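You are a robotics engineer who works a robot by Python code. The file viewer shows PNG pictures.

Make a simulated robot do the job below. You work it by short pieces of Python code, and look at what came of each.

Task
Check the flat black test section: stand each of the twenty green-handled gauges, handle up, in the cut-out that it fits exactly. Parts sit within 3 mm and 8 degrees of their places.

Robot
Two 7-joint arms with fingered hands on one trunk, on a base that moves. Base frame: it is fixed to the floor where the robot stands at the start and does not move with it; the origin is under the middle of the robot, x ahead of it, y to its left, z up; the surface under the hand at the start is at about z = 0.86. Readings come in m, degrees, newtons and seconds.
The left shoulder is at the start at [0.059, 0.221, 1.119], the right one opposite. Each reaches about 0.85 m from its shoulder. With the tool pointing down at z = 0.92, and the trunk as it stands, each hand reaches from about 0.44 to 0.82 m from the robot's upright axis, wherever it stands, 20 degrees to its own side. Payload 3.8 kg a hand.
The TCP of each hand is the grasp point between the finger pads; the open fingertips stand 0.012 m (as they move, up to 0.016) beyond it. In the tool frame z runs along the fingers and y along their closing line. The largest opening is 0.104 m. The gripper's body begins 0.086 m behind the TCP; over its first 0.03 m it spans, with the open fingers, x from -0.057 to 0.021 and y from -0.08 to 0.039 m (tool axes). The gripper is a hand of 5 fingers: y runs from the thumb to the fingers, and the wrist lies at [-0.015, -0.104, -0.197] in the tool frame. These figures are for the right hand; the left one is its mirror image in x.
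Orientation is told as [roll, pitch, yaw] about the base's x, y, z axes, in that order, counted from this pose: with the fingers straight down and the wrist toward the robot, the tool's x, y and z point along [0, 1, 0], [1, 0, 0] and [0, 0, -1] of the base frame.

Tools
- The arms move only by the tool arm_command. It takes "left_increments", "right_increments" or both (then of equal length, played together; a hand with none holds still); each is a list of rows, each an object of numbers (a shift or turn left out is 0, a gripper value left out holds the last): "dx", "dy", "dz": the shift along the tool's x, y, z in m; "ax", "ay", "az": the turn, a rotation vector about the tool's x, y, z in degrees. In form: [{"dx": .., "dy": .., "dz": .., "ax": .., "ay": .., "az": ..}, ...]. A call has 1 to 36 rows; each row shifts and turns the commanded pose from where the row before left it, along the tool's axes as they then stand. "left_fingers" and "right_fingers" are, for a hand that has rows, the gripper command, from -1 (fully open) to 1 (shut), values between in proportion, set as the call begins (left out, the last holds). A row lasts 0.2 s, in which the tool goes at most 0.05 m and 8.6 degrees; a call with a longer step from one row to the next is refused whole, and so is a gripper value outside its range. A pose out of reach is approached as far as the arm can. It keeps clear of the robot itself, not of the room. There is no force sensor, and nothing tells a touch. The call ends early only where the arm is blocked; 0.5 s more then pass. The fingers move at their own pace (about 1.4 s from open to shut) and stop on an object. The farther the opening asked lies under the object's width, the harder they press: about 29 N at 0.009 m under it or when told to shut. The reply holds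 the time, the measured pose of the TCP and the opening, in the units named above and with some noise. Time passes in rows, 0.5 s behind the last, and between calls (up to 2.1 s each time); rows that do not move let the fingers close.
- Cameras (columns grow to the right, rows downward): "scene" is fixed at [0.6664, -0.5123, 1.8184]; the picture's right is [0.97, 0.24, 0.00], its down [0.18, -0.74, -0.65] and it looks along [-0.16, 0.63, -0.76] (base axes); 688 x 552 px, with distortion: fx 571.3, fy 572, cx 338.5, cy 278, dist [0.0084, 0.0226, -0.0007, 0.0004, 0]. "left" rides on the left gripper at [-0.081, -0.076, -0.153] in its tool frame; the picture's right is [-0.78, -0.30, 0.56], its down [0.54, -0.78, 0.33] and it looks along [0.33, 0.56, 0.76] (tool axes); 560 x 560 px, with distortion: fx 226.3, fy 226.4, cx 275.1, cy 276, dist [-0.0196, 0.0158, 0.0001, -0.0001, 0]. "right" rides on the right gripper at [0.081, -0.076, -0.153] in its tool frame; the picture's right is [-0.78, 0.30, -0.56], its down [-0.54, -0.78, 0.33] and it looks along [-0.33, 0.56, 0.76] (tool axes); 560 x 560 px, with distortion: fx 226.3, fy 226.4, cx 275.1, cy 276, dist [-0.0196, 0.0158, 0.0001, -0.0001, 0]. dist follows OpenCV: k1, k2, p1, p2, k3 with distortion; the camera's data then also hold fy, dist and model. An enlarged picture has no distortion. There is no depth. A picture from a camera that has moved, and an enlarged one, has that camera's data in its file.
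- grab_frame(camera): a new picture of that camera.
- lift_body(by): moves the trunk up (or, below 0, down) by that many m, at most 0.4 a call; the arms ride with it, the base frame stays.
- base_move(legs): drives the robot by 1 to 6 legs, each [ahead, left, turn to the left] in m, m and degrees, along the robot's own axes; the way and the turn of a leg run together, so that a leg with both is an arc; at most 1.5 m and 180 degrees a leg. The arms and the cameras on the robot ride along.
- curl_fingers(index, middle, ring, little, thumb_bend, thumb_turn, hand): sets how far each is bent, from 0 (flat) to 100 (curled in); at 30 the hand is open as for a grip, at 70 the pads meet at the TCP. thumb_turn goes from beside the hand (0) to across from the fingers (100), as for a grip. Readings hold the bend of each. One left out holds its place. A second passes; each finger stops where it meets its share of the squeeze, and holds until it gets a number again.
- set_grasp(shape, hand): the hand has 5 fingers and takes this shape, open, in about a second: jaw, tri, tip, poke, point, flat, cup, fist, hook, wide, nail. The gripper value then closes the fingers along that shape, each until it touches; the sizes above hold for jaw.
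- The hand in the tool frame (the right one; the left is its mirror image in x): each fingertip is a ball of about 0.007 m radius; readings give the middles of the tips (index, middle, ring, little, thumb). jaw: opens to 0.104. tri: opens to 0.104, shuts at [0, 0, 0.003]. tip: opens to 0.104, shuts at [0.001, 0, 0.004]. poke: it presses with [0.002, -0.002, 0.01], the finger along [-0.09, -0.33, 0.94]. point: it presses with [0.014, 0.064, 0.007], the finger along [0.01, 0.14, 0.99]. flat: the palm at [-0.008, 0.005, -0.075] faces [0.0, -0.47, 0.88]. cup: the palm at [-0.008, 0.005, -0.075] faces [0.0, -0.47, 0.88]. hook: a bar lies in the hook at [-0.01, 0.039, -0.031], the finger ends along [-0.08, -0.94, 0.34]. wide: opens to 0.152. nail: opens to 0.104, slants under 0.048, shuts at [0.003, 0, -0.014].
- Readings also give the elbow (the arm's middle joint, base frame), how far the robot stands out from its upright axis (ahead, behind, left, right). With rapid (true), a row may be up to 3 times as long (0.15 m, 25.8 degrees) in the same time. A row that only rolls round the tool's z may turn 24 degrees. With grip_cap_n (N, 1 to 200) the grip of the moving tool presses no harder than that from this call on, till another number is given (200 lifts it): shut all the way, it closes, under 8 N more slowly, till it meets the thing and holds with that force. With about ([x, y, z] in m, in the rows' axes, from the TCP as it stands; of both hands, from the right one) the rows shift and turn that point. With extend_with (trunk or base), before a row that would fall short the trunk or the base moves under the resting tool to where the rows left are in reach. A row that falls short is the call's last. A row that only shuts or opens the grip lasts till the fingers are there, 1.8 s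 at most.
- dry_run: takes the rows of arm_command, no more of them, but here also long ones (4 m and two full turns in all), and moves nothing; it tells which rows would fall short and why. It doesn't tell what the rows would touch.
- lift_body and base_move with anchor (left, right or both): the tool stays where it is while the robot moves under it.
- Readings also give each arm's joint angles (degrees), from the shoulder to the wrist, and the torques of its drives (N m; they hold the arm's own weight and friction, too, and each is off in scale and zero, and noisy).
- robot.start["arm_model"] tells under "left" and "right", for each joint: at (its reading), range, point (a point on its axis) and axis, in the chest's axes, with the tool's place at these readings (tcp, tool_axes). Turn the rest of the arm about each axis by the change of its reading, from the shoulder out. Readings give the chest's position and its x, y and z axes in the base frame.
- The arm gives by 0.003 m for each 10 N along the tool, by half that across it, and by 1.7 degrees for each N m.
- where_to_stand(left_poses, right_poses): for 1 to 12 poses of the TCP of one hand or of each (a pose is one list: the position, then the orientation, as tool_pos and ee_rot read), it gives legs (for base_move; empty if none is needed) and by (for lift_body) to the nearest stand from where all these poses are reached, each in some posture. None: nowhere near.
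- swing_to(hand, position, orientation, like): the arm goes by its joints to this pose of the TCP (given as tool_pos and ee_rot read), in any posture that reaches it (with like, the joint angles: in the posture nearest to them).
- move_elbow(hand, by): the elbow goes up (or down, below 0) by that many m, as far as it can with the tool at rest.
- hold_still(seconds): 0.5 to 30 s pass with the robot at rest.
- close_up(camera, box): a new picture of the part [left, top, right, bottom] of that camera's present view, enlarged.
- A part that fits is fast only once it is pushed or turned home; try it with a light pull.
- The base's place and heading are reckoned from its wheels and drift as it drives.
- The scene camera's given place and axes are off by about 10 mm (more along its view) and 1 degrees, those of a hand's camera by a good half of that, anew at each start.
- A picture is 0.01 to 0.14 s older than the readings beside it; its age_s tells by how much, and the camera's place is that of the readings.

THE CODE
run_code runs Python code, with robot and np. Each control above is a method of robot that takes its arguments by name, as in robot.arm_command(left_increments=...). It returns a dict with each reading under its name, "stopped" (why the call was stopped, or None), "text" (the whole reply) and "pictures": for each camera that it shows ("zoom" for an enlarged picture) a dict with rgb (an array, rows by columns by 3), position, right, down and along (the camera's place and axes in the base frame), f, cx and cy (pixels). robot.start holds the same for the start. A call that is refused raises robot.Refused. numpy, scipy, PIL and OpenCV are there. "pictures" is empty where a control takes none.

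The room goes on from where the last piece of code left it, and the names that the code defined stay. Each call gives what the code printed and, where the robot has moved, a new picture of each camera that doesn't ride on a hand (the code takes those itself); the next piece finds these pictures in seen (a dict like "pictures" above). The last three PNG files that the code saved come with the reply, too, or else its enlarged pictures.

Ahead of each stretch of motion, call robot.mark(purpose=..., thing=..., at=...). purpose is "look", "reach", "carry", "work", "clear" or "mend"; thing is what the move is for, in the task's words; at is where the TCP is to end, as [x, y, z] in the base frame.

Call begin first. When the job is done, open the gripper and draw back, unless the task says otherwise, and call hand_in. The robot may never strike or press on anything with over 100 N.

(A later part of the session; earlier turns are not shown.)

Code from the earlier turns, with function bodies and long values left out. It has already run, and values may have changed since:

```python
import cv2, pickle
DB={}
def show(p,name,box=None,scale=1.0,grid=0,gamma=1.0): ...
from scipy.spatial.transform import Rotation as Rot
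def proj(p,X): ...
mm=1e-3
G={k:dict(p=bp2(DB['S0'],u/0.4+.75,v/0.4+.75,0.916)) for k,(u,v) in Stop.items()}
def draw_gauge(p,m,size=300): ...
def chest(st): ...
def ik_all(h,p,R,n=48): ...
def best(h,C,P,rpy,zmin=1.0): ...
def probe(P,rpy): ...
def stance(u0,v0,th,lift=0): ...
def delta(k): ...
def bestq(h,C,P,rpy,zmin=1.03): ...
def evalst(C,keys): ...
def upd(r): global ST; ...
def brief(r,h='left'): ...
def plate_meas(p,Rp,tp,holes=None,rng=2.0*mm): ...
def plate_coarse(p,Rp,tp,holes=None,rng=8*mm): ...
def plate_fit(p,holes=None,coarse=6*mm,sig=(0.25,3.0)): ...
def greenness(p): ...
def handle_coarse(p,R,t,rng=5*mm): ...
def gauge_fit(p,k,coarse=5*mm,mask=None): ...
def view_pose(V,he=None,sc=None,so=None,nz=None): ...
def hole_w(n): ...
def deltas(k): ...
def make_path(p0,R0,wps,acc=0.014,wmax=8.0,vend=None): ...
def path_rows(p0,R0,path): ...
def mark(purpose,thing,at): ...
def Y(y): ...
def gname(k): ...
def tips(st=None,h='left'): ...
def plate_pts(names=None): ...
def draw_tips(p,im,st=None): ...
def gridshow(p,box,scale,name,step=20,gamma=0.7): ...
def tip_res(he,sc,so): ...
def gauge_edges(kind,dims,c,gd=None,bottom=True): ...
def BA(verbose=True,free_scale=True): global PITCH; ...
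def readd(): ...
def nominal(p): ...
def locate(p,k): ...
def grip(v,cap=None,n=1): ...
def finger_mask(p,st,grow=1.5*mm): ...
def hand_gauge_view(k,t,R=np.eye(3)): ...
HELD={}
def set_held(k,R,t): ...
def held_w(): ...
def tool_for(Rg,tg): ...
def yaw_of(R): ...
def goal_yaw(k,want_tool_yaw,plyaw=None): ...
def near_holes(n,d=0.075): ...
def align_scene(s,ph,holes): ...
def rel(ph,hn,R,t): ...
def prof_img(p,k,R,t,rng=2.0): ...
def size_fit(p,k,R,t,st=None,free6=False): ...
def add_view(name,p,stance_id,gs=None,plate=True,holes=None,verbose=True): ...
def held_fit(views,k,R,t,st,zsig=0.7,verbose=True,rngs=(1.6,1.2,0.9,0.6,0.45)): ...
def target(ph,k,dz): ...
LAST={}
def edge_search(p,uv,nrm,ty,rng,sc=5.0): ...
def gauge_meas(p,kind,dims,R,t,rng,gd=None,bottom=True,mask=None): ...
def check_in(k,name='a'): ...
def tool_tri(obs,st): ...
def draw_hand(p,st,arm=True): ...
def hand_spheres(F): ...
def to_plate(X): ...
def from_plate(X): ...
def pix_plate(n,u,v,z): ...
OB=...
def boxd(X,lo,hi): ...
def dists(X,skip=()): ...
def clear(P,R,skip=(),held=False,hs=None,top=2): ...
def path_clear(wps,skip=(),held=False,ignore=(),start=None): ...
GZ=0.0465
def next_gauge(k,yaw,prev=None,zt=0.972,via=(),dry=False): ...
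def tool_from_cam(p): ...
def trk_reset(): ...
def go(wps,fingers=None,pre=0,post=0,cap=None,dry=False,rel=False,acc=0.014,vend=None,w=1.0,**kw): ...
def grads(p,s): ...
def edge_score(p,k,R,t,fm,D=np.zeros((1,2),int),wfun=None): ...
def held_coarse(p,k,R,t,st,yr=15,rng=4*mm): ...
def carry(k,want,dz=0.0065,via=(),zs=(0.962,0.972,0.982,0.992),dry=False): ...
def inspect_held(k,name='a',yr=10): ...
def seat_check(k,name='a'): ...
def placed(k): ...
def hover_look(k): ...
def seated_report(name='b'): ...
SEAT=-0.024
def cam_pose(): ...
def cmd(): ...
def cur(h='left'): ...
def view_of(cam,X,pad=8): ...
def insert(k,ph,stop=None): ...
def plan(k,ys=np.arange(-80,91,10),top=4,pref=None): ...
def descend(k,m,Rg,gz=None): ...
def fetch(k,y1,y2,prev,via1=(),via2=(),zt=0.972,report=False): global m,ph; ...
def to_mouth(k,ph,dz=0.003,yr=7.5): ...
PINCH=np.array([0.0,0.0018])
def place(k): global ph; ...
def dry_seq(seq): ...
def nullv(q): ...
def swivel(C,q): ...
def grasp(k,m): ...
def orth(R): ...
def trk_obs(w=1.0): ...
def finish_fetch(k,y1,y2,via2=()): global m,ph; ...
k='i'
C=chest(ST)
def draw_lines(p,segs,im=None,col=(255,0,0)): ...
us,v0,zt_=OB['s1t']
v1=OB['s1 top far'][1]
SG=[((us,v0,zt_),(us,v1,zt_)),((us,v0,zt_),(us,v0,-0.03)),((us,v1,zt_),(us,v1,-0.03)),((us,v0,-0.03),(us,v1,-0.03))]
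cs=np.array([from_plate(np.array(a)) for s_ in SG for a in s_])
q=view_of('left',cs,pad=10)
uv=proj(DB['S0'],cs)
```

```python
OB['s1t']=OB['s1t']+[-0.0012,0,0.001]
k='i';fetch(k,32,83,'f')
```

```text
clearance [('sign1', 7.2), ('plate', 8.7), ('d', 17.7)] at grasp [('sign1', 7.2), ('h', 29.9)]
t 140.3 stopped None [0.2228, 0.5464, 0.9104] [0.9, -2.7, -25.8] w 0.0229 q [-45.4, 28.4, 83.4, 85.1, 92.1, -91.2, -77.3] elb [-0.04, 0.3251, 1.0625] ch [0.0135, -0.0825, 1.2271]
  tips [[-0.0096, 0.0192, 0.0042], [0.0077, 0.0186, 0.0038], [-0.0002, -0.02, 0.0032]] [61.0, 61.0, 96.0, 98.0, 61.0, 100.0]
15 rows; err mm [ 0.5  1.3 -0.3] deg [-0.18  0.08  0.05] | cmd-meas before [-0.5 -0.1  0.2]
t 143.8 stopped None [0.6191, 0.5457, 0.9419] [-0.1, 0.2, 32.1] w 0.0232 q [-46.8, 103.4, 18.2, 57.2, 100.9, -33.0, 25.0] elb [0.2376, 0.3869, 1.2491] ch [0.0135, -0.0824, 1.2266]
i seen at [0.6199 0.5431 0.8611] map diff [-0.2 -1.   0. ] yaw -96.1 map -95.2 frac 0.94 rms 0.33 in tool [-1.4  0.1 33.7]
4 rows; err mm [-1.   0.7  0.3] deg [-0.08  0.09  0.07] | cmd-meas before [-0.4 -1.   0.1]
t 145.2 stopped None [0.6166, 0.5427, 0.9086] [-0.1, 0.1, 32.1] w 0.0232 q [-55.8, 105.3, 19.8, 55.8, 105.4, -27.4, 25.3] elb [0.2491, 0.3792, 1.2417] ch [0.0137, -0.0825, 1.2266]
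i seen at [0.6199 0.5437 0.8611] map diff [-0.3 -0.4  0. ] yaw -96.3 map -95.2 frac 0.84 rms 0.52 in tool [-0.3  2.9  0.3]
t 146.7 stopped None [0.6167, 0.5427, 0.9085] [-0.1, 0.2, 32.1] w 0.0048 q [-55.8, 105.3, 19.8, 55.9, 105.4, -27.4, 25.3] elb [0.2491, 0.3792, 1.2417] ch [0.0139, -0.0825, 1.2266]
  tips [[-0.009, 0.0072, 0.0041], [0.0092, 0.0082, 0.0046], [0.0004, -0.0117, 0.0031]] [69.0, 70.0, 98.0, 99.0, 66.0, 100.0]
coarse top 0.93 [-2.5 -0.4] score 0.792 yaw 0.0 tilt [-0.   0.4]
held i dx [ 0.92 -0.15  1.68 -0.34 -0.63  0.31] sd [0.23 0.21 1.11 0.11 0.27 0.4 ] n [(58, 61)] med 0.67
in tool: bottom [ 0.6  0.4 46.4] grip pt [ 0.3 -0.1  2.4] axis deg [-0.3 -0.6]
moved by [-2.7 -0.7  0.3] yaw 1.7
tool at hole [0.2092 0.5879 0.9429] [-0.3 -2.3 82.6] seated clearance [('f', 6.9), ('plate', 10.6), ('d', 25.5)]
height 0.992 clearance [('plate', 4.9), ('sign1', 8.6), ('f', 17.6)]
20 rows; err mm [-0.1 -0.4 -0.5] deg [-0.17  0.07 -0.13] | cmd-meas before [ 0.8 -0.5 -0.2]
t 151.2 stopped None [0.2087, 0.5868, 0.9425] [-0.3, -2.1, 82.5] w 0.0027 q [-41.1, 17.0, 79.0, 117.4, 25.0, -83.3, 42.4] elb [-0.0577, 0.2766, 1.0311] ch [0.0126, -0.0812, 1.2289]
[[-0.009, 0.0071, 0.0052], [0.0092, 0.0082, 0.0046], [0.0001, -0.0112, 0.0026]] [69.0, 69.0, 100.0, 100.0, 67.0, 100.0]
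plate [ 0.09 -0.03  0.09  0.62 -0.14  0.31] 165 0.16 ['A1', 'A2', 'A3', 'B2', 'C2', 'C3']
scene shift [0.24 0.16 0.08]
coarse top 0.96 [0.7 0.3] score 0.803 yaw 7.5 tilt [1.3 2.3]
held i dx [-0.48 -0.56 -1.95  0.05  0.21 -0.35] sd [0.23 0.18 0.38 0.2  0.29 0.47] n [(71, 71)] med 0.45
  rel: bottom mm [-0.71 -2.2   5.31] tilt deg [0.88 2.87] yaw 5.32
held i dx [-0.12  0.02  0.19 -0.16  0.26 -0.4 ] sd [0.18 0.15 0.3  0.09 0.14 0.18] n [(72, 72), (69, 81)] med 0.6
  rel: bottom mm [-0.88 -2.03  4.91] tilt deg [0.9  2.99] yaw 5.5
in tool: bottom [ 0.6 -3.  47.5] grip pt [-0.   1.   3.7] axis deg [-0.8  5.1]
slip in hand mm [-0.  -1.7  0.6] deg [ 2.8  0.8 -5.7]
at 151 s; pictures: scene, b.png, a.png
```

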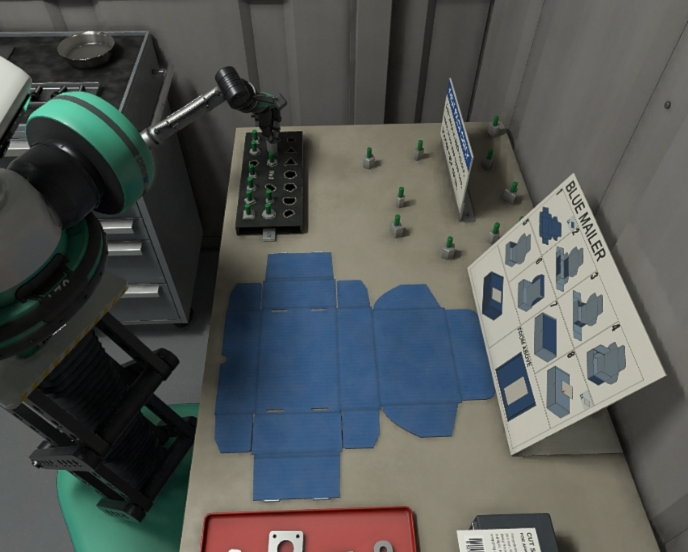

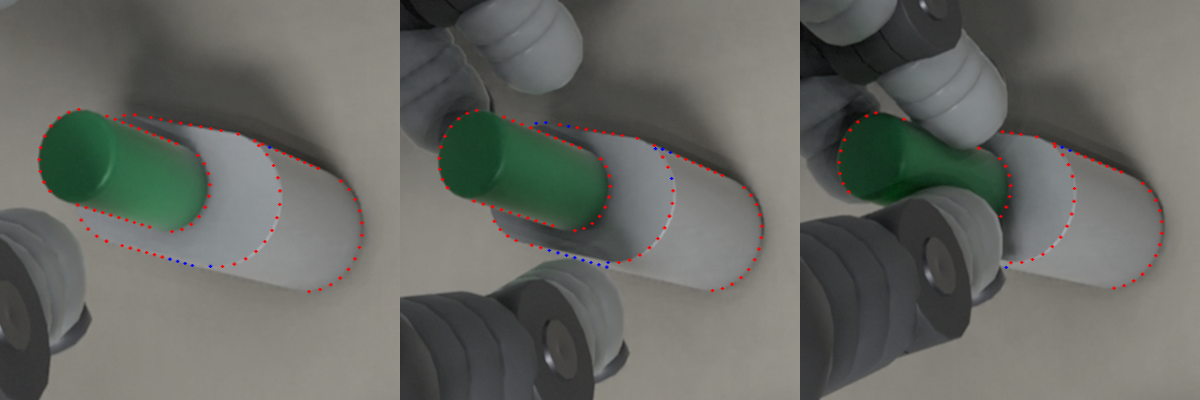

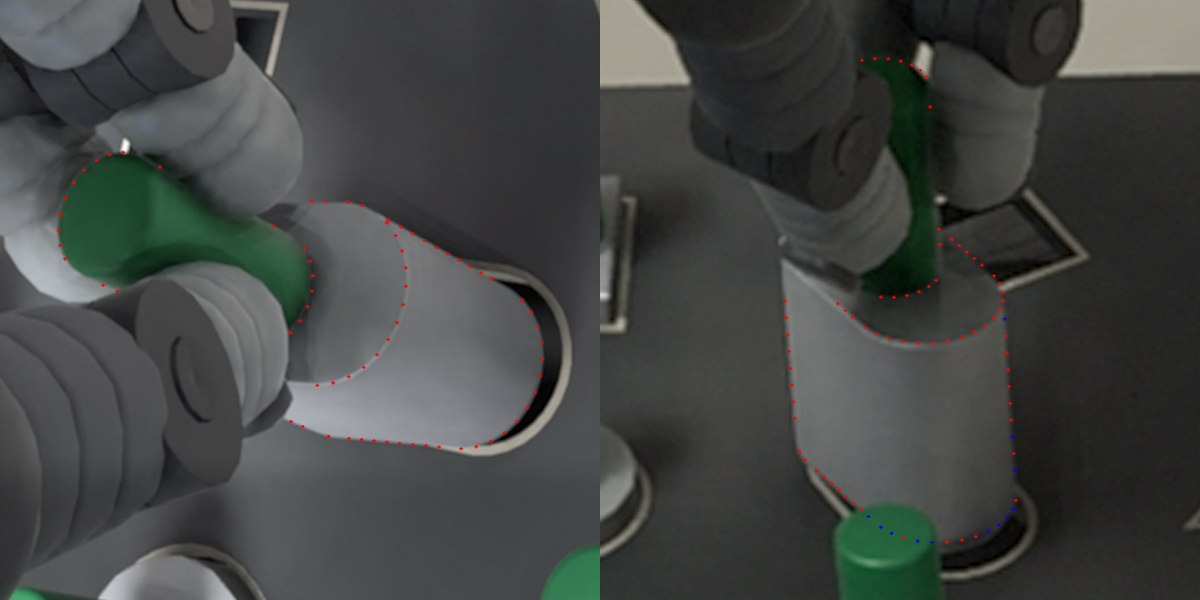

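```python
z=place(k)
```

```text
3 rows; err mm [-0.5  0.6 -0.3] deg [0.14 0.04 0.16] | cmd-meas before [0.1 0.3 0.3]
t 152.3 stopped None [0.2084, 0.5886, 0.9405] [-0.7, -5.2, 77.2] w 0.0032 q [-42.0, 13.7, 79.1, 119.0, 26.2, -76.6, 38.0] elb [-0.0683, 0.2629, 1.0274] ch [0.0127, -0.0811, 1.2289]
[[-0.0084, 0.0057, 0.0041], [0.0092, 0.0082, 0.0046], [0.0001, -0.0112, 0.0026]] [69.0, 69.0, 99.0, 100.0, 67.0, 100.0]
plate [ 0.04  0.03  0.01  0.11 -0.15  0.24] 185 0.17 ['A1', 'A2', 'A3', 'B2', 'B3', 'C2', 'C3']
scene shift [-0.09  0.04  0.09]
coarse top 0.94 [-0.3 -0.1] score 0.823 yaw 0.0 tilt [ 0.  -0.1]
held i dx [ 0.08 -0.27 -0.55 -0.07  0.2  -0.49] sd [0.23 0.17 0.42 0.17 0.32 0.46] n [(71, 73)] med 0.37
  rel: bottom mm [-0.31  0.78  2.38] tilt deg [-0.26 -0.18] yaw -0.31
held i dx [ 0.07  0.04  0.04  0.07 -0.17  0.27] sd [0.19 0.16 0.32 0.1  0.18 0.21] n [(72, 73), (68, 82)] med 0.52
  rel: bottom mm [-0.28  0.66  2.65] tilt deg [-0.22 -0.25] yaw -0.27
in tool: bottom [ 0.7 -3.  47.7] grip pt [0.2 0.8 3.9] axis deg [-0.6  4.9]
slip in hand mm [ 0.1 -0.   0.2] deg [-0.2 -0.2  0.5]
7 rows; err mm [ 1.3 -0.8  0.7] deg [ 0.29 -0.21 -0.14] | cmd-meas before [ 0.5 -0.2  0.5]
t 154.2 stopped None [0.2111, 0.5874, 0.9146] [-0.7, -5.4, 77.3] w 0.0022 q [-41.6, 12.2, 75.9, 117.4, 23.7, -72.8, 39.0] elb [-0.0723, 0.2556, 1.0249] ch [0.0122, -0.082, 1.228]
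[[-0.0096, 0.0058, 0.0053], [0.0092, 0.0082, 0.0046], [0.0001, -0.0112, 0.0026]] [69.0, 69.0, 98.0, 99.0, 68.0, 100.0]
depth by handle top: -24.2 mm (seat -24.0) score 0.98 | by arm -24.1 plate seen
at 154 s; pictures: scene, b.png, a.png
```

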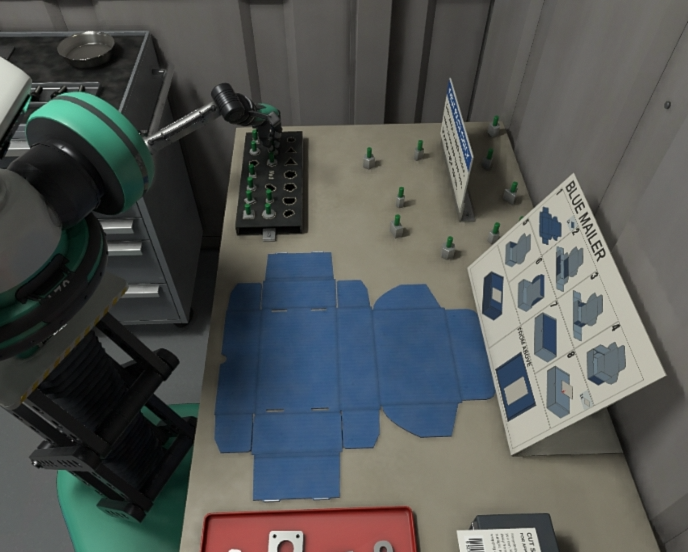

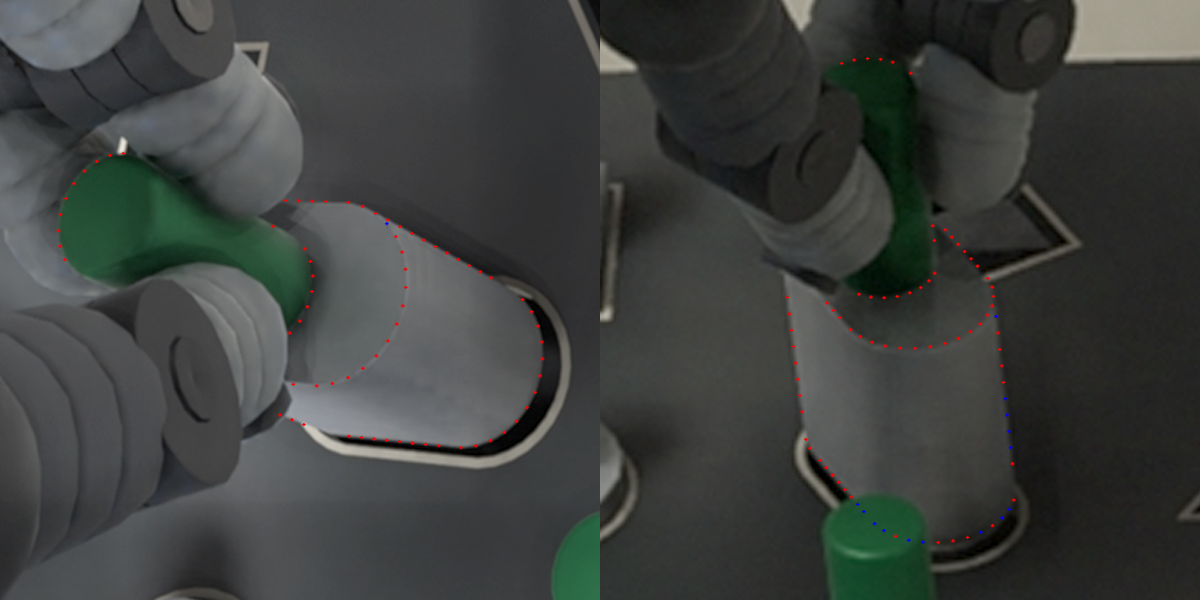

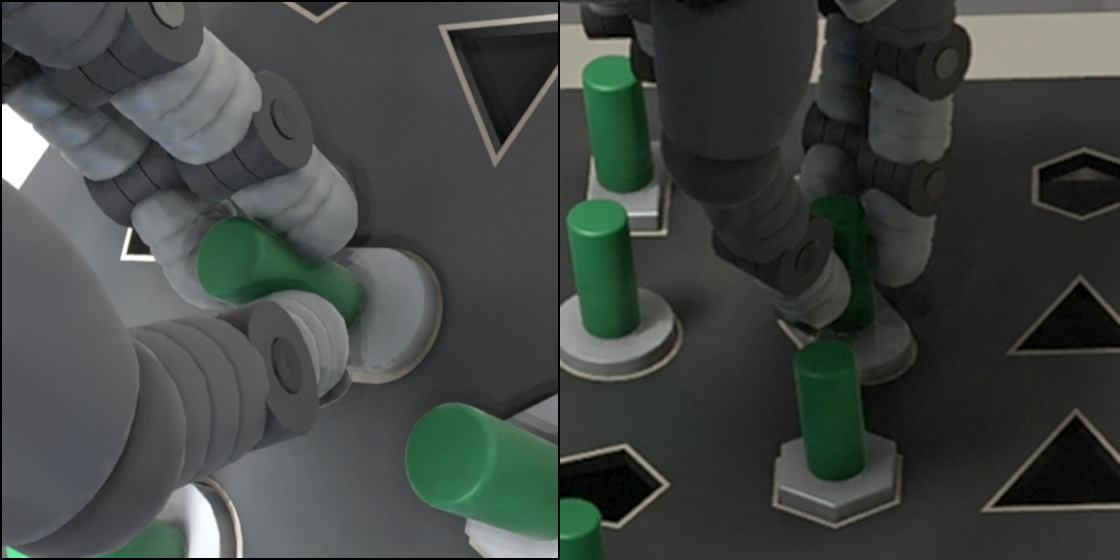

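```python
placed('i');k='l';o=plan(k,top=4)
if o: fetch(k,*o[0],'i',report=True)
```

```text
l B1 score 66 (70, -11, 31, 24, ('table', 36.1), ('s', 9.4)) every row is in reach
l B1 score 62 (60, -21, 37, 20, ('table', 36.1), ('i', 10.7)) every row is in reach
l B1 score 61 (40, 139, 44, 48, ('table', 36.1), ('i', 12.0)) every row is in reach
l B1 score 61 (80, -1, 25, 28, ('table', 36.1), ('s', 5.9)) every row is in reach
clearance [('f', 7.1), ('plate', 10.5), ('l', 19.0)] at grasp [('table', 36.1), ('h', 44.0)]
t 155.8 stopped None [0.2101, 0.5863, 0.9129] [-0.7, -5.2, 77.3] w 0.0242 q [-41.5, 12.1, 75.8, 117.3, 23.7, -72.7, 39.0] elb [-0.0689, 0.2538, 1.0229] ch [0.0124, -0.0819, 1.2279]
  tips [[-0.0089, 0.019, 0.0039], [0.0088, 0.0186, 0.0042], [0.0001, -0.0195, 0.0032]] [61.0, 60.0, 95.0, 96.0, 61.0, 100.0]
15 rows; err mm [-0.1  0.4  1.3] deg [ 0.14 -0.1   0.15] | cmd-meas before [-0.4  0.6  0.5]
t 159.2 stopped None [0.5638, 0.4044, 0.9439] [0.0, -0.2, 70.2] w 0.0243 q [7.6, 60.1, 6.5, 95.7, 23.5, -96.3, 78.3] elb [0.1958, 0.3668, 1.0858] ch [0.0125, -0.0818, 1.2276]
l seen at [0.5645 0.4057 0.8611] map diff [-0.   0.1  0. ] yaw -53.1 map -52.6 frac 0.87 rms 0.52 in tool [-0.2  1.4 35.3]
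seated depths {'a:B7': (-23.2, 0.87), 'b:C6': (-23.5, 0.89), 'd:C2': (5.9, 0.02), 'f:B3': (-28.9, 0.09), 'g:C5': (-23.6, 0.89), 'i:B2': (-0.0, 0.02), 'j:C4': (-22.4, 0.75), 'k:C7': (-23.7, 0.84), 's:C1': (-23.6, 0.83), 't:B6': (-23.3, 0.82)}
4 rows; err mm [-0.2  0.5 -0.7] deg [ 0.06 -0.17  0.17] | cmd-meas before [ 0.1 -0.3 -1.1]
t 160.5 stopped None [0.5633, 0.4048, 0.9058] [-0.1, -0.1, 70.2] w 0.0243 q [6.0, 57.8, 5.0, 93.6, 21.1, -92.4, 79.7] elb [0.1889, 0.3573, 1.071] ch [0.0125, -0.0818, 1.2276]
l seen at [0.565  0.4054 0.8611] map diff [ 0.5 -0.3  0. ] yaw -52.7 map -52.6 frac 0.83 rms 0.56 in tool [-0.9  1.4 -1.1]
t 162.0 stopped None [0.5637, 0.4048, 0.9057] [-0.1, -0.1, 70.2] w 0.0084 q [6.2, 57.7, 4.8, 93.5, 21.1, -92.4, 79.6] elb [0.1915, 0.3596, 1.073] ch [0.0125, -0.0818, 1.2276]
  tips [[-0.0079, 0.0099, 0.0026], [0.0091, 0.0079, 0.0041], [-0.0002, -0.0112, 0.0024]] [69.0, 69.0, 98.0, 99.0, 66.0, 100.0]
coarse top 0.96 [-0.3  0.2] score 0.835 yaw 0.0 tilt [-0.5 -0.2]
held l dx [ 0.33  0.82  1.36  0.35 -0.57  0.03] sd [0.19 0.13 0.23 0.11 0.23 0.36] n [(83, 88)] med 0.45
in tool: bottom [-0.4  1.2 45.2] grip pt [-0.9  1.   1.2] axis deg [-0.6 -0.3]
moved by [-0.1  0.1  0. ] yaw 1.4
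tool at hole [0.1949 0.6341 0.9417] [ -0.6  -2.3 -12.5] seated clearance [('s', 9.3), ('plate', 9.4), ('i', 13.3)]
height 0.972 clearance [('plate', 4.9), ('i', 10.5), ('s', 15.8)]
19 rows; err mm [-1.   0.1 -0.8] deg [-0.08  0.1   0.04] | cmd-meas before [-0.1 -0.4  0.7]
t 166.3 stopped None [0.1944, 0.6344, 0.9408] [-0.7, -2.2, -12.4] w 0.0025 q [-45.5, 39.7, 93.0, 63.8, 87.4, -93.5, -76.2] elb [-0.0103, 0.3651, 1.0929] ch [0.0125, -0.0816, 1.2276]
[[-0.0091, 0.0095, 0.0043], [0.008, 0.0064, 0.004], [0.0, -0.0102, 0.0029]] [68.0, 70.0, 100.0, 100.0, 69.0, 100.0]
plate [ 0.09  0.07  0.   -0.01 -0.5  -0.14] 152 0.17 ['A2', 'A3', 'B1', 'B2', 'B3', 'C1', 'C2', 'C3']
scene shift [-0.28 -0.26 -0.18]
coarse top 0.97 [-0.5 -1.1] score 0.883 yaw 0.0 tilt [ 1.6 -0.7]
held l dx [-0.9   0.01 -2.19  1.41  0.79 -1.94] sd [0.17 0.2  0.29 0.26 0.14 0.4 ] n [(82, 90)] med 0.31
  rel: bottom mm [-1.48  0.3   3.62] tilt deg [1.49 0.24] yaw -2.17
held l dx [ 0.26  0.01  0.4  -0.17 -0.12  0.2 ] sd [0.14 0.14 0.26 0.06 0.06 0.08] n [(85, 92), (93, 104)] med 0.69
  rel: bottom mm [-1.66  0.37  3.83] tilt deg [ 1.5  -0.01] yaw -1.77
in tool: bottom [-0.7 -0.8 47.4] grip pt [-1.1  2.1  3.5] axis deg [-0.5  3.8]
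slip in hand mm [-0.3 -0.6  1.7] deg [ 1.5 -0.2  1.8]
at 166 s; pictures: scene, c.png, b.png, a.png
```

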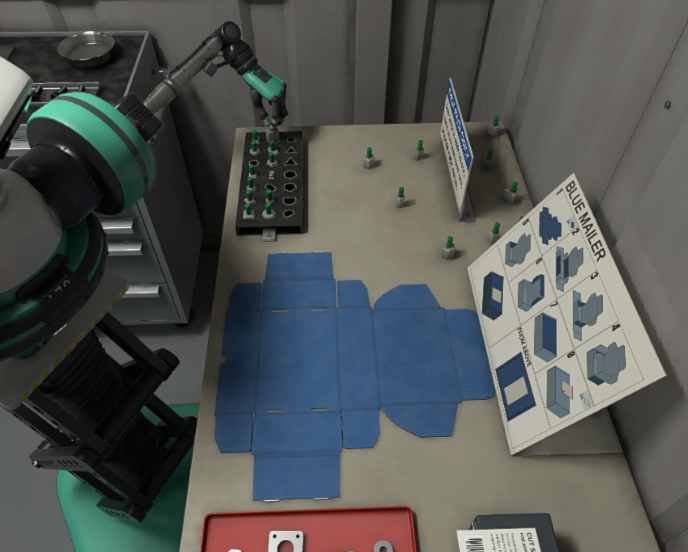

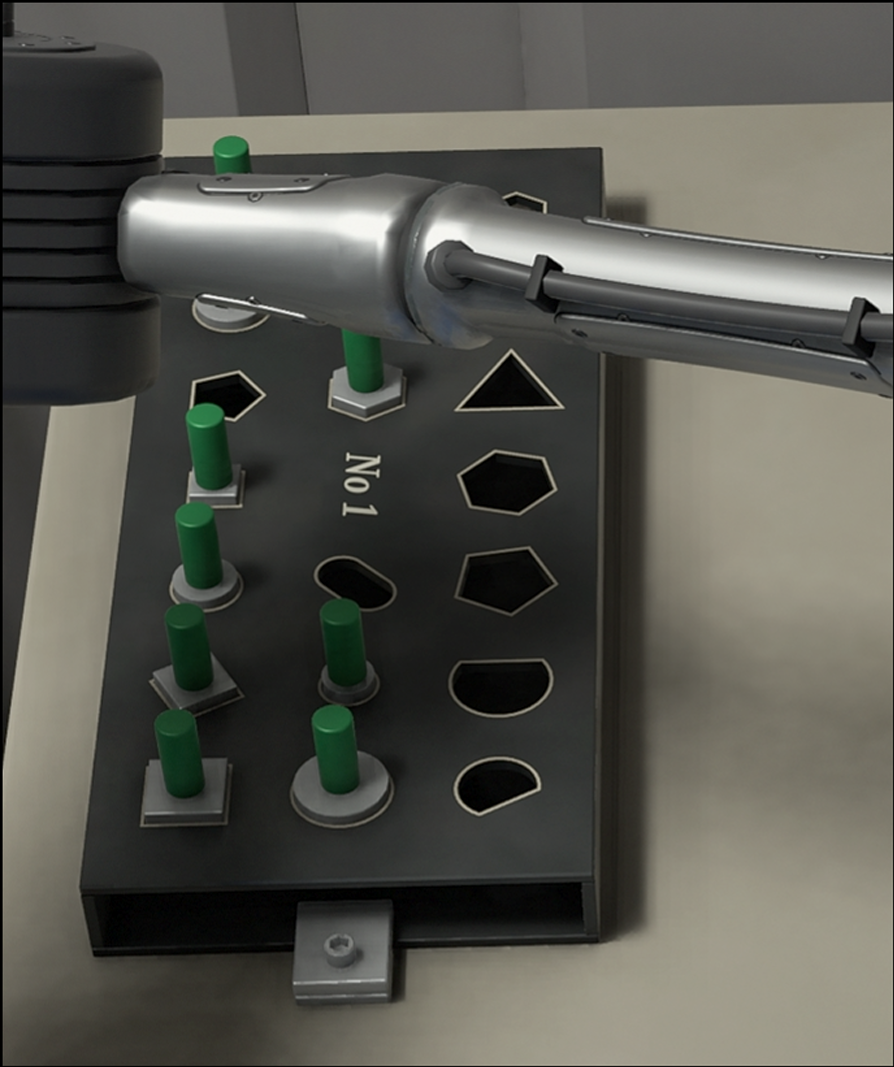

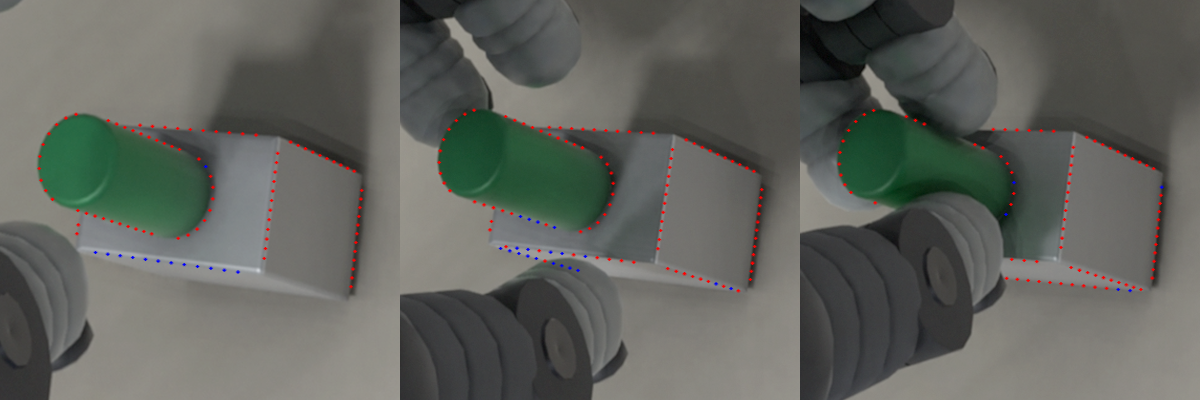

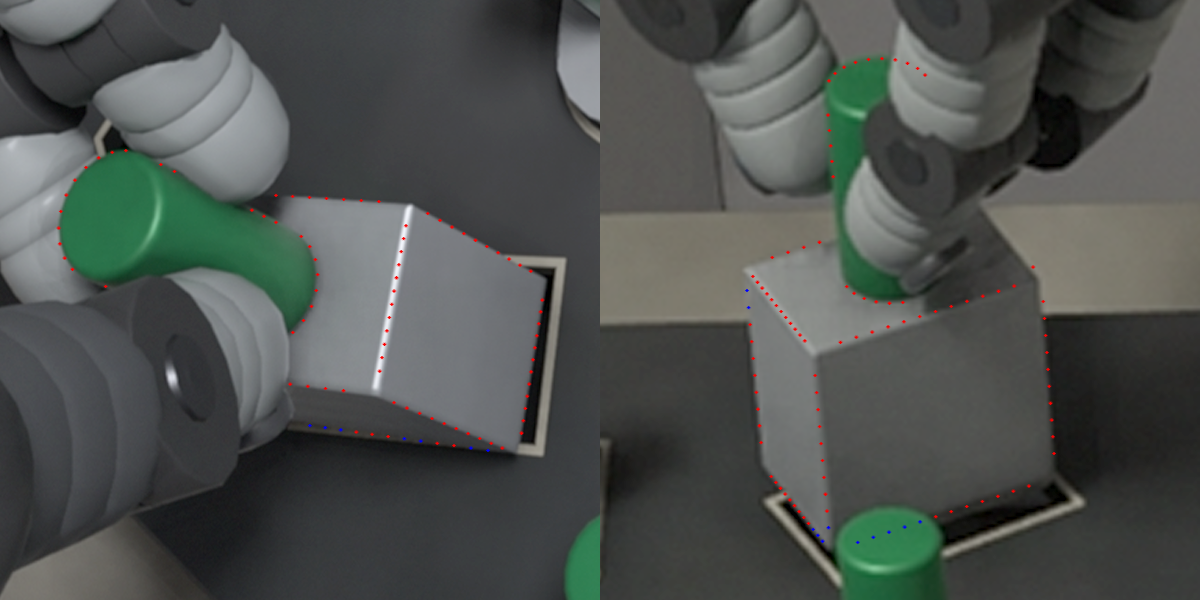

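```python
z=place(k)
```

```text
2 rows; err mm [ 0.4 -0.2  0.4] deg [-0.01 -0.34  0.11] | cmd-meas before [ 0.9 -0.1  0.7]
t 167.0 stopped None [0.1951, 0.6338, 0.9393] [-0.4, -4.2, -10.5] w 0.0032 q [-44.4, 38.2, 93.5, 64.9, 87.7, -92.5, -75.3] elb [-0.0115, 0.359, 1.0857] ch [0.0124, -0.0816, 1.2276]
[[-0.0091, 0.0095, 0.0043], [0.008, 0.0071, 0.0047], [0.0002, -0.0115, 0.0031]] [68.0, 69.0, 98.0, 99.0, 68.0, 100.0]
plate [ 0.02 -0.04  0.06  0.44 -0.37  0.9 ] 158 0.14 ['A2', 'A3', 'B1', 'B2', 'B3', 'C1', 'C2', 'C3']
scene shift [-0.11  0.21  0.32]
coarse top 0.98 [-1.  -0.1] score 0.881 yaw -2.5 tilt [0.  2.2]
held l dx [ 0.2  -0.22 -0.5   0.61  0.28 -0.65] sd [0.21 0.23 0.41 0.28 0.16 0.42] n [(69, 69)] med 0.29
  rel: bottom mm [-0.26 -2.02  1.99] tilt deg [-0.12  2.03] yaw -2.96
held l dx [ 0.13 -0.04  0.24 -0.25 -0.14  0.33] sd [0.14 0.15 0.29 0.07 0.06 0.08] n [(75, 81), (100, 107)] med 0.83
  rel: bottom mm [-0.48 -2.07  2.32] tilt deg [-0.17  1.9 ] yaw -2.72
in tool: bottom [-2.6 -1.3 47.7] grip pt [-1.5  1.4  3.8] axis deg [1.4 3.5]
slip in hand mm [-1.8 -0.5  0.3] deg [-0.2 -2.   2.6]
not inserted: look first
at 167 s; pictures: scene, a.png, b.png
```

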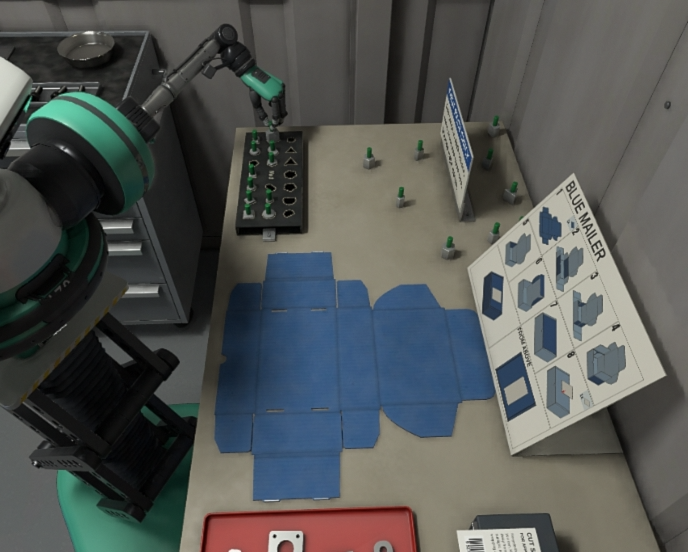

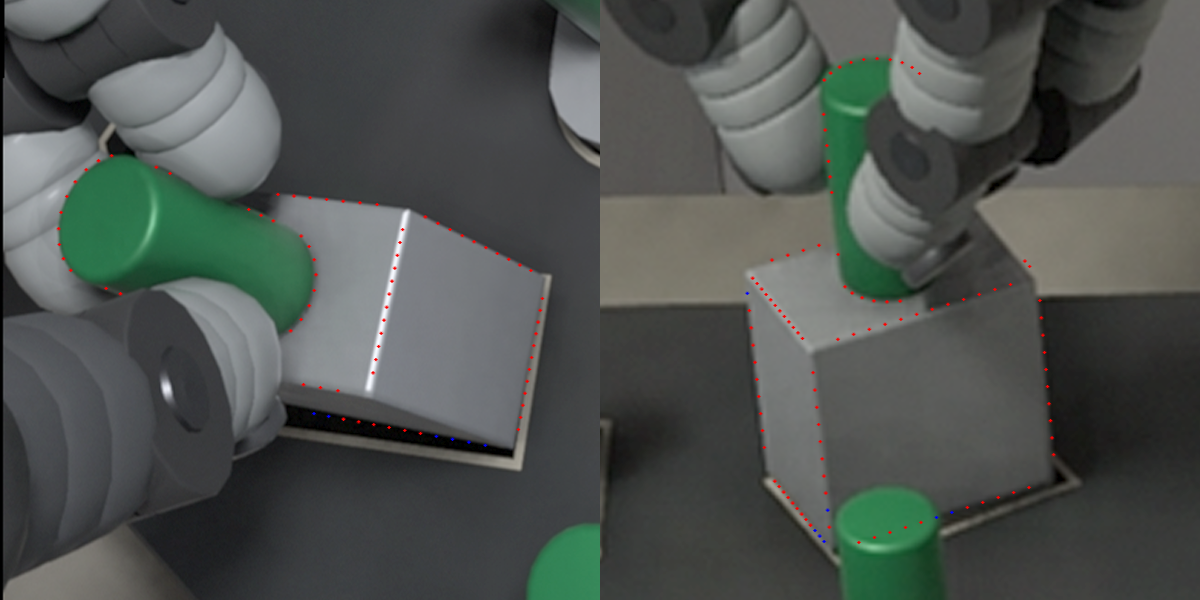

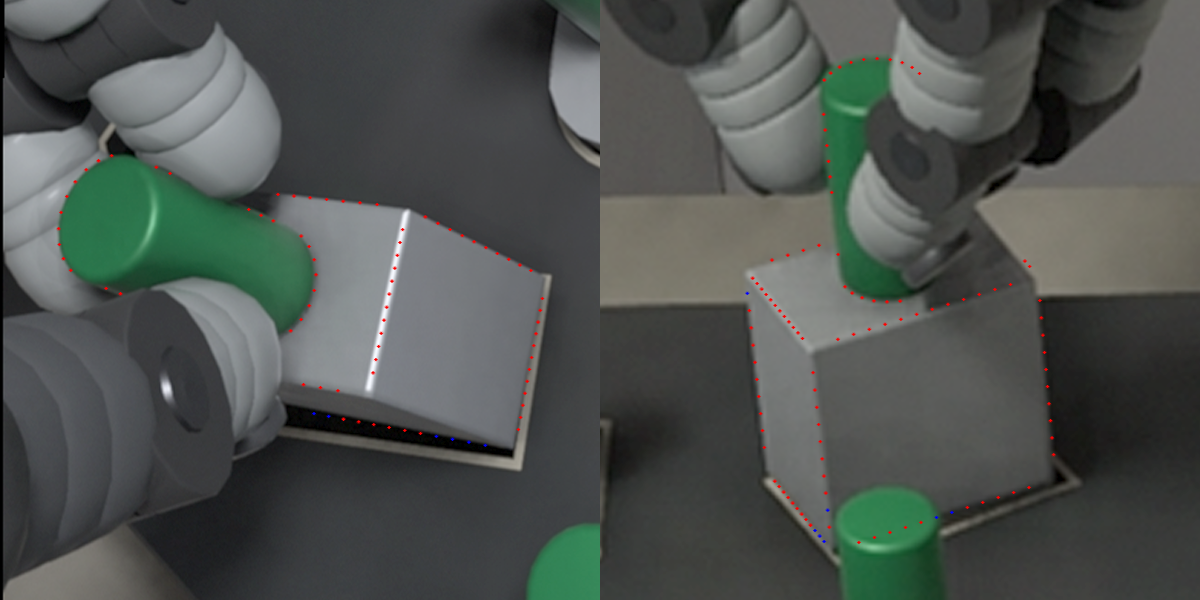

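```python
z=place(k)
```

```text
2 rows; err mm [0.1 0.7 0. ] deg [-0.12  0.15 -0.25] | cmd-meas before [0.5 0.1 0.2]
t 167.7 stopped None [0.1944, 0.6351, 0.9411] [1.2, -3.5, -8.3] w 0.0033 q [-44.3, 36.2, 93.6, 68.8, 86.2, -90.2, -72.6] elb [-0.0198, 0.353, 1.0807] ch [0.0124, -0.0818, 1.2276]
[[-0.0091, 0.0095, 0.0043], [0.008, 0.0071, 0.0047], [0.0002, -0.0115, 0.0031]] [68.0, 69.0, 98.0, 99.0, 68.0, 100.0]
plate [ 0.09 -0.12  0.08  1.09 -0.06  0.69] 153 0.17 ['A2', 'A3', 'B1', 'B2', 'B3', 'C1', 'C2', 'C3']
scene shift [0.53 0.44 0.28]
coarse top 0.99 [ 0.3 -0.1] score 0.869 yaw 0.0 tilt [1.3 0.2]
held l dx [-0.3  -0.5  -0.37  0.1   0.22 -0.25] sd [0.23 0.22 0.42 0.27 0.19 0.42] n [(69, 69)] med 0.26
  rel: bottom mm [-1.01  0.12  2.91] tilt deg [0.92 0.54] yaw -0.65
held l dx [ 0.11 -0.08  0.2  -0.19 -0.13  0.24] sd [0.15 0.15 0.26 0.06 0.07 0.08] n [(84, 91), (97, 106)] med 0.71
  rel: bottom mm [-1.14  0.08  3.15] tilt deg [0.84 0.43] yaw -0.45
in tool: bottom [-2.9 -1.7 47.6] grip pt [-1.6  1.4  3.8] axis deg [1.7 4.1]
slip in hand mm [-0.3 -0.4 -0. ] deg [ 0.5 -0.3  0.2]
7 rows; err mm [ 0.1 -0.6 -0.1] deg [ 0.32 -0.07  0.08] | cmd-meas before [ 0.4 -0.5  0.1]
t 169.4 stopped None [0.1962, 0.6335, 0.9129] [2.0, -4.2, -7.8] w 0.0033 q [-41.8, 34.3, 91.3, 68.3, 85.2, -87.3, -75.2] elb [-0.0149, 0.3425, 1.0688] ch [0.0123, -0.0817, 1.2276]
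[[-0.0087, 0.009, 0.0041], [0.008, 0.0071, 0.0047], [-0.0011, -0.0105, 0.0031]] [68.0, 69.0, 98.0, 99.0, 68.0, 100.0]
depth by handle top: -23.5 mm (seat -24.0) score 0.93 | by arm -24.2 plate seen
at 169 s; pictures: scene, b.png, a.png
```

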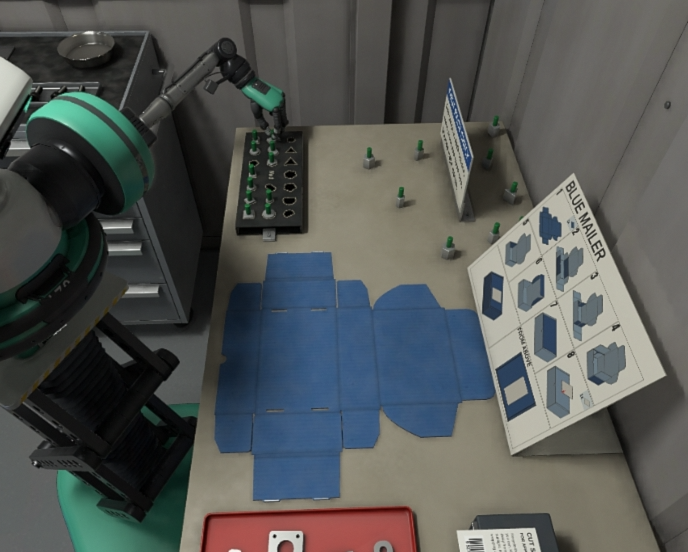

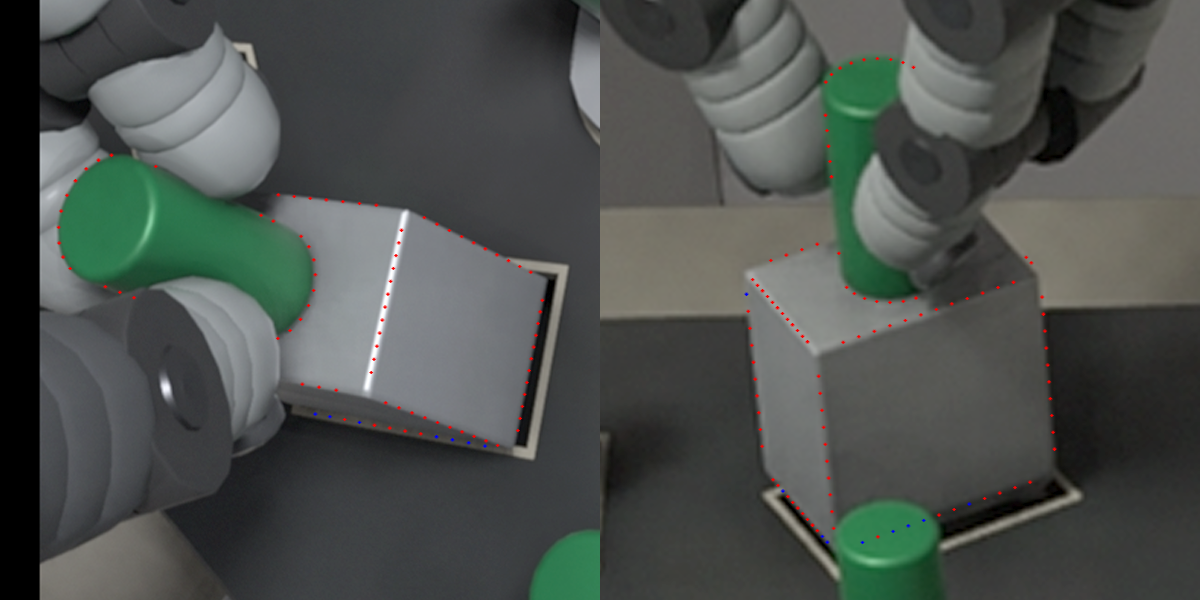

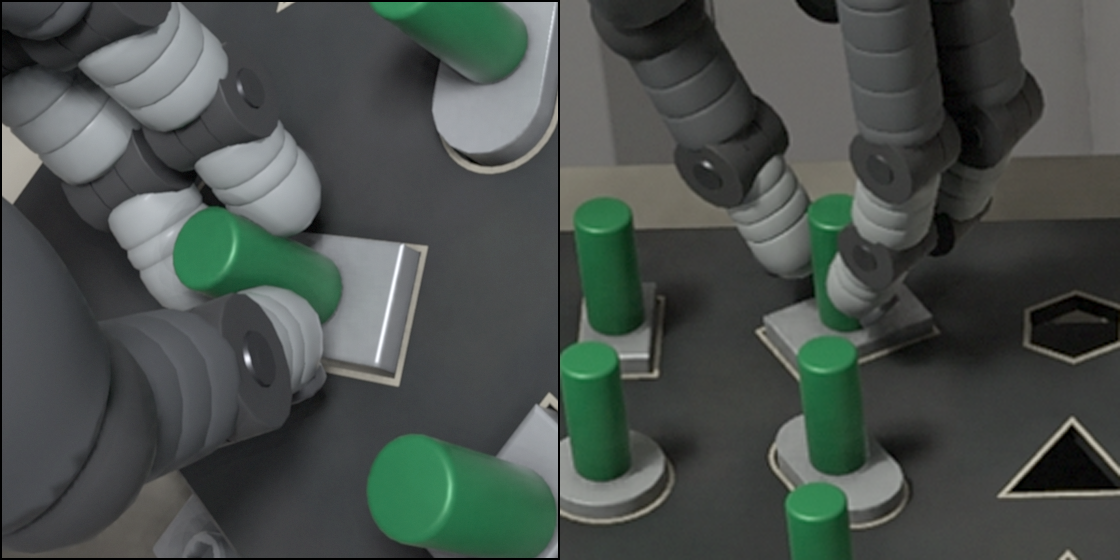

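```python
placed('l');VG=0.97;PINCH=np.array([0.0001,0.0012])
def inspect_held(k,name='a',yr=10):
    hn=G[k]['hole'];Rk,tk=held_w();X=np.vstack([plate_pts(near_holes(hn,0.1)),tk+[0,0,0.055],tips()[[0,1,4]]])
    p=view_of('left',X,pad=3)
    ph=plate_fit(p,None,coarse=3*mm,sig=(0.12,1.5));print('plate',ph['x'].round(2),len(ph['P']),round(ph['rms'],2),sorted(map(str,set(ph['ids']))))
    s=view_of('scene',np.vstack([plate_pts(near_holes(hn)),tk+[0,0,0.055]]),pad=3);prev=(HELD['R'].copy(),HELD['t'].copy())
    Rk,tk=held_coarse(p,k,Rk,tk,ST,yr=yr,rng=3*mm);R1,t1,ms=held_fit([p],k,Rk,tk,ST,zsig=1,rngs=(1,.8,.6,.45));rel(ph,hn,R1,t1)
    try: s2=align_scene(s,ph,[hn])
    except Exception as e: print('scene does not see the plate');s2=s
    R2_,t2,ms2=held_fit([p,s2],k,R1,t1,ST,zsig=1.5,rngs=(1.3,1.0,0.7,0.5));d,y=rel(ph,hn,R2_,t2);set_held(k,R2_,t2)
    print('slip in hand mm',((HELD['t']-prev[1])/mm).round(1),'deg',np.degrees(Rot.from_matrix(HELD['R']@prev[0].T).as_rotvec()).round(1))
    show(np.hstack([draw_gauge(p,ms2[0],600),draw_gauge(s2,ms2[1],600)]),name);LAST.update(p=p,s=s2,ph=ph,d=d,y=y,R=R2_,t=t2,t1=t1,R1=R1);return ph
k='h';o=plan(k,top=2)
if o: fetch(k,*o[0],'l')
```

```text
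h A1 score 72 (-30, -12, 46, 25, ('table', 36.1), ('l', 9.8)) every row is in reach
h A1 score 72 (-40, -22, 34, 25, ('table', 36.1), ('l', 13.2)) every row is in reach
clearance [('s', 7.0), ('plate', 10.5), ('i', 15.8)] at grasp [('table', 36.1), ('sign1', 74.0)]
t 170.8 stopped None [0.1962, 0.6329, 0.9113] [2.1, -4.1, -7.7] w 0.0221 q [-41.8, 34.3, 91.2, 68.3, 85.2, -87.3, -75.2] elb [-0.0186, 0.3448, 1.0669] ch [0.0125, -0.0818, 1.2276]
  tips [[-0.009, 0.0183, 0.0046], [0.0076, 0.0189, 0.0042], [0.0001, -0.0205, 0.0026]] [61.0, 61.0, 95.0, 97.0, 62.0, 100.0]
15 rows; err mm [-0.2 -0.1  0.6] deg [ 0.1  -0.22  0.15] | cmd-meas before [0.3 0.4 0.8]
t 174.3 stopped None [0.5555, 0.5006, 0.9427] [0.3, -0.2, -29.8] w 0.0226 q [0.2, 80.2, 4.1, 52.8, 114.9, -64.7, -64.0] elb [0.1883, 0.3977, 1.176] ch [0.0125, -0.0818, 1.228]
h seen at [0.5563 0.4993 0.8611] map diff [-0.5 -0.5  0. ] yaw -123.2 map -121.9 frac 0.91 rms 0.32 in tool [-0.5  1.1 34.6]
4 rows; err mm [ 1.  -0.4 -0.4] deg [ 0.14 -0.24  0.08] | cmd-meas before [ 0.2  0.2 -0.4]
t 175.6 stopped None [0.557, 0.4991, 0.9068] [0.3, -0.2, -29.9] w 0.0226 q [7.3, 75.5, -1.1, 49.6, 111.3, -63.9, -66.6] elb [0.1943, 0.3951, 1.1531] ch [0.0124, -0.0818, 1.228]
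h seen at [0.5563 0.4993 0.8611] map diff [-0.5 -0.4  0. ] yaw -122.6 map -121.9 frac 0.89 rms 0.37 in tool [-0.1  0.  -0.5]
t 177.1 stopped None [0.5569, 0.4992, 0.9065] [0.3, -0.2, -29.9] w 0.0051 q [7.2, 75.5, -1.2, 49.6, 111.3, -63.9, -66.6] elb [0.1943, 0.3951, 1.1531] ch [0.0125, -0.0818, 1.228]
  tips [[-0.0085, 0.009, 0.0044], [0.0087, 0.0093, 0.0037], [-0.0002, -0.0106, 0.0032]] [68.0, 68.0, 98.0, 99.0, 68.0, 100.0]
coarse top 0.98 [ 3.7 -0.4] score 0.706 yaw 2.5 tilt [ 3.5 -0.2]
held h dx [ 0.49  0.16  3.37 -0.24 -0.23  0.09] sd [0.12 0.22 0.34 0.29 0.09 0.39] n [(87, 91)] med 0.62
in tool: bottom [-0.4  0.3 45.6] grip pt [0.9 2.9 1.7] axis deg [1.7 3.5]
moved by [ 0.1 -0.3  0.2] yaw 5.9
tool at hole [0.2373 0.6455 0.942 ] [  1.7  -3.5 -17.3] seated clearance [('l', 8.8), ('plate', 9.3), ('i', 39.2)]
height 0.962 clearance [('plate', 4.9), ('l', 18.9), ('i', 38.5)]
16 rows; err mm [-0.4  0.7 -0.2] deg [ 0.05 -0.   -0.19] | cmd-meas before [-0.8  0.3  0.5]
t 180.5 stopped None [0.2366, 0.6468, 0.942] [1.8, -3.5, -17.5] w 0.0038 q [-44.0, 46.4, 88.9, 57.0, 89.3, -91.3, -81.4] elb [0.022, 0.3812, 1.1025] ch [0.0124, -0.0817, 1.2284]
[[-0.0082, 0.0099, 0.0038], [0.0089, 0.0099, 0.0026], [0.0004, -0.0087, 0.003]] [69.0, 68.0, 100.0, 100.0, 70.0, 100.0]
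plate [ 0.08 -0.09  0.05  0.6  -0.33  0.45] 141 0.11 ['A1', 'A2', 'A3', 'B1', 'B2', 'B3']
coarse top 0.99 [0.5 0.3] score 0.803 yaw 0.0 tilt [-1.5  0. ]
held h dx [-0.43 -0.24  0.71 -0.34 -0.13  0.22] sd [0.15 0.23 0.36 0.41 0.18 0.53] n [(81, 93)] med 0.3
  rel: bottom mm [0.85 0.83 5.85] tilt deg [-1.62  0.54] yaw 0.48
scene shift [0.26 0.27 0.22]
held h dx [ 0.08 -0.3   0.31 -0.68 -0.28  0.85] sd [0.13 0.14 0.33 0.07 0.07 0.07] n [(83, 93), (67, 68)] med 0.41
  rel: bottom mm [0.4  0.61 6.71] tilt deg [-1.92  0.45] yaw 0.79
in tool: bottom [-0.4  1.7 45.1] grip pt [0.7 2.8 1.1] axis deg [1.5 1.5]
slip in hand mm [-0.   1.4 -1. ] deg [-2.   0.2 -1.1]
at 181 s; pictures: scene, b.png, a.png
```

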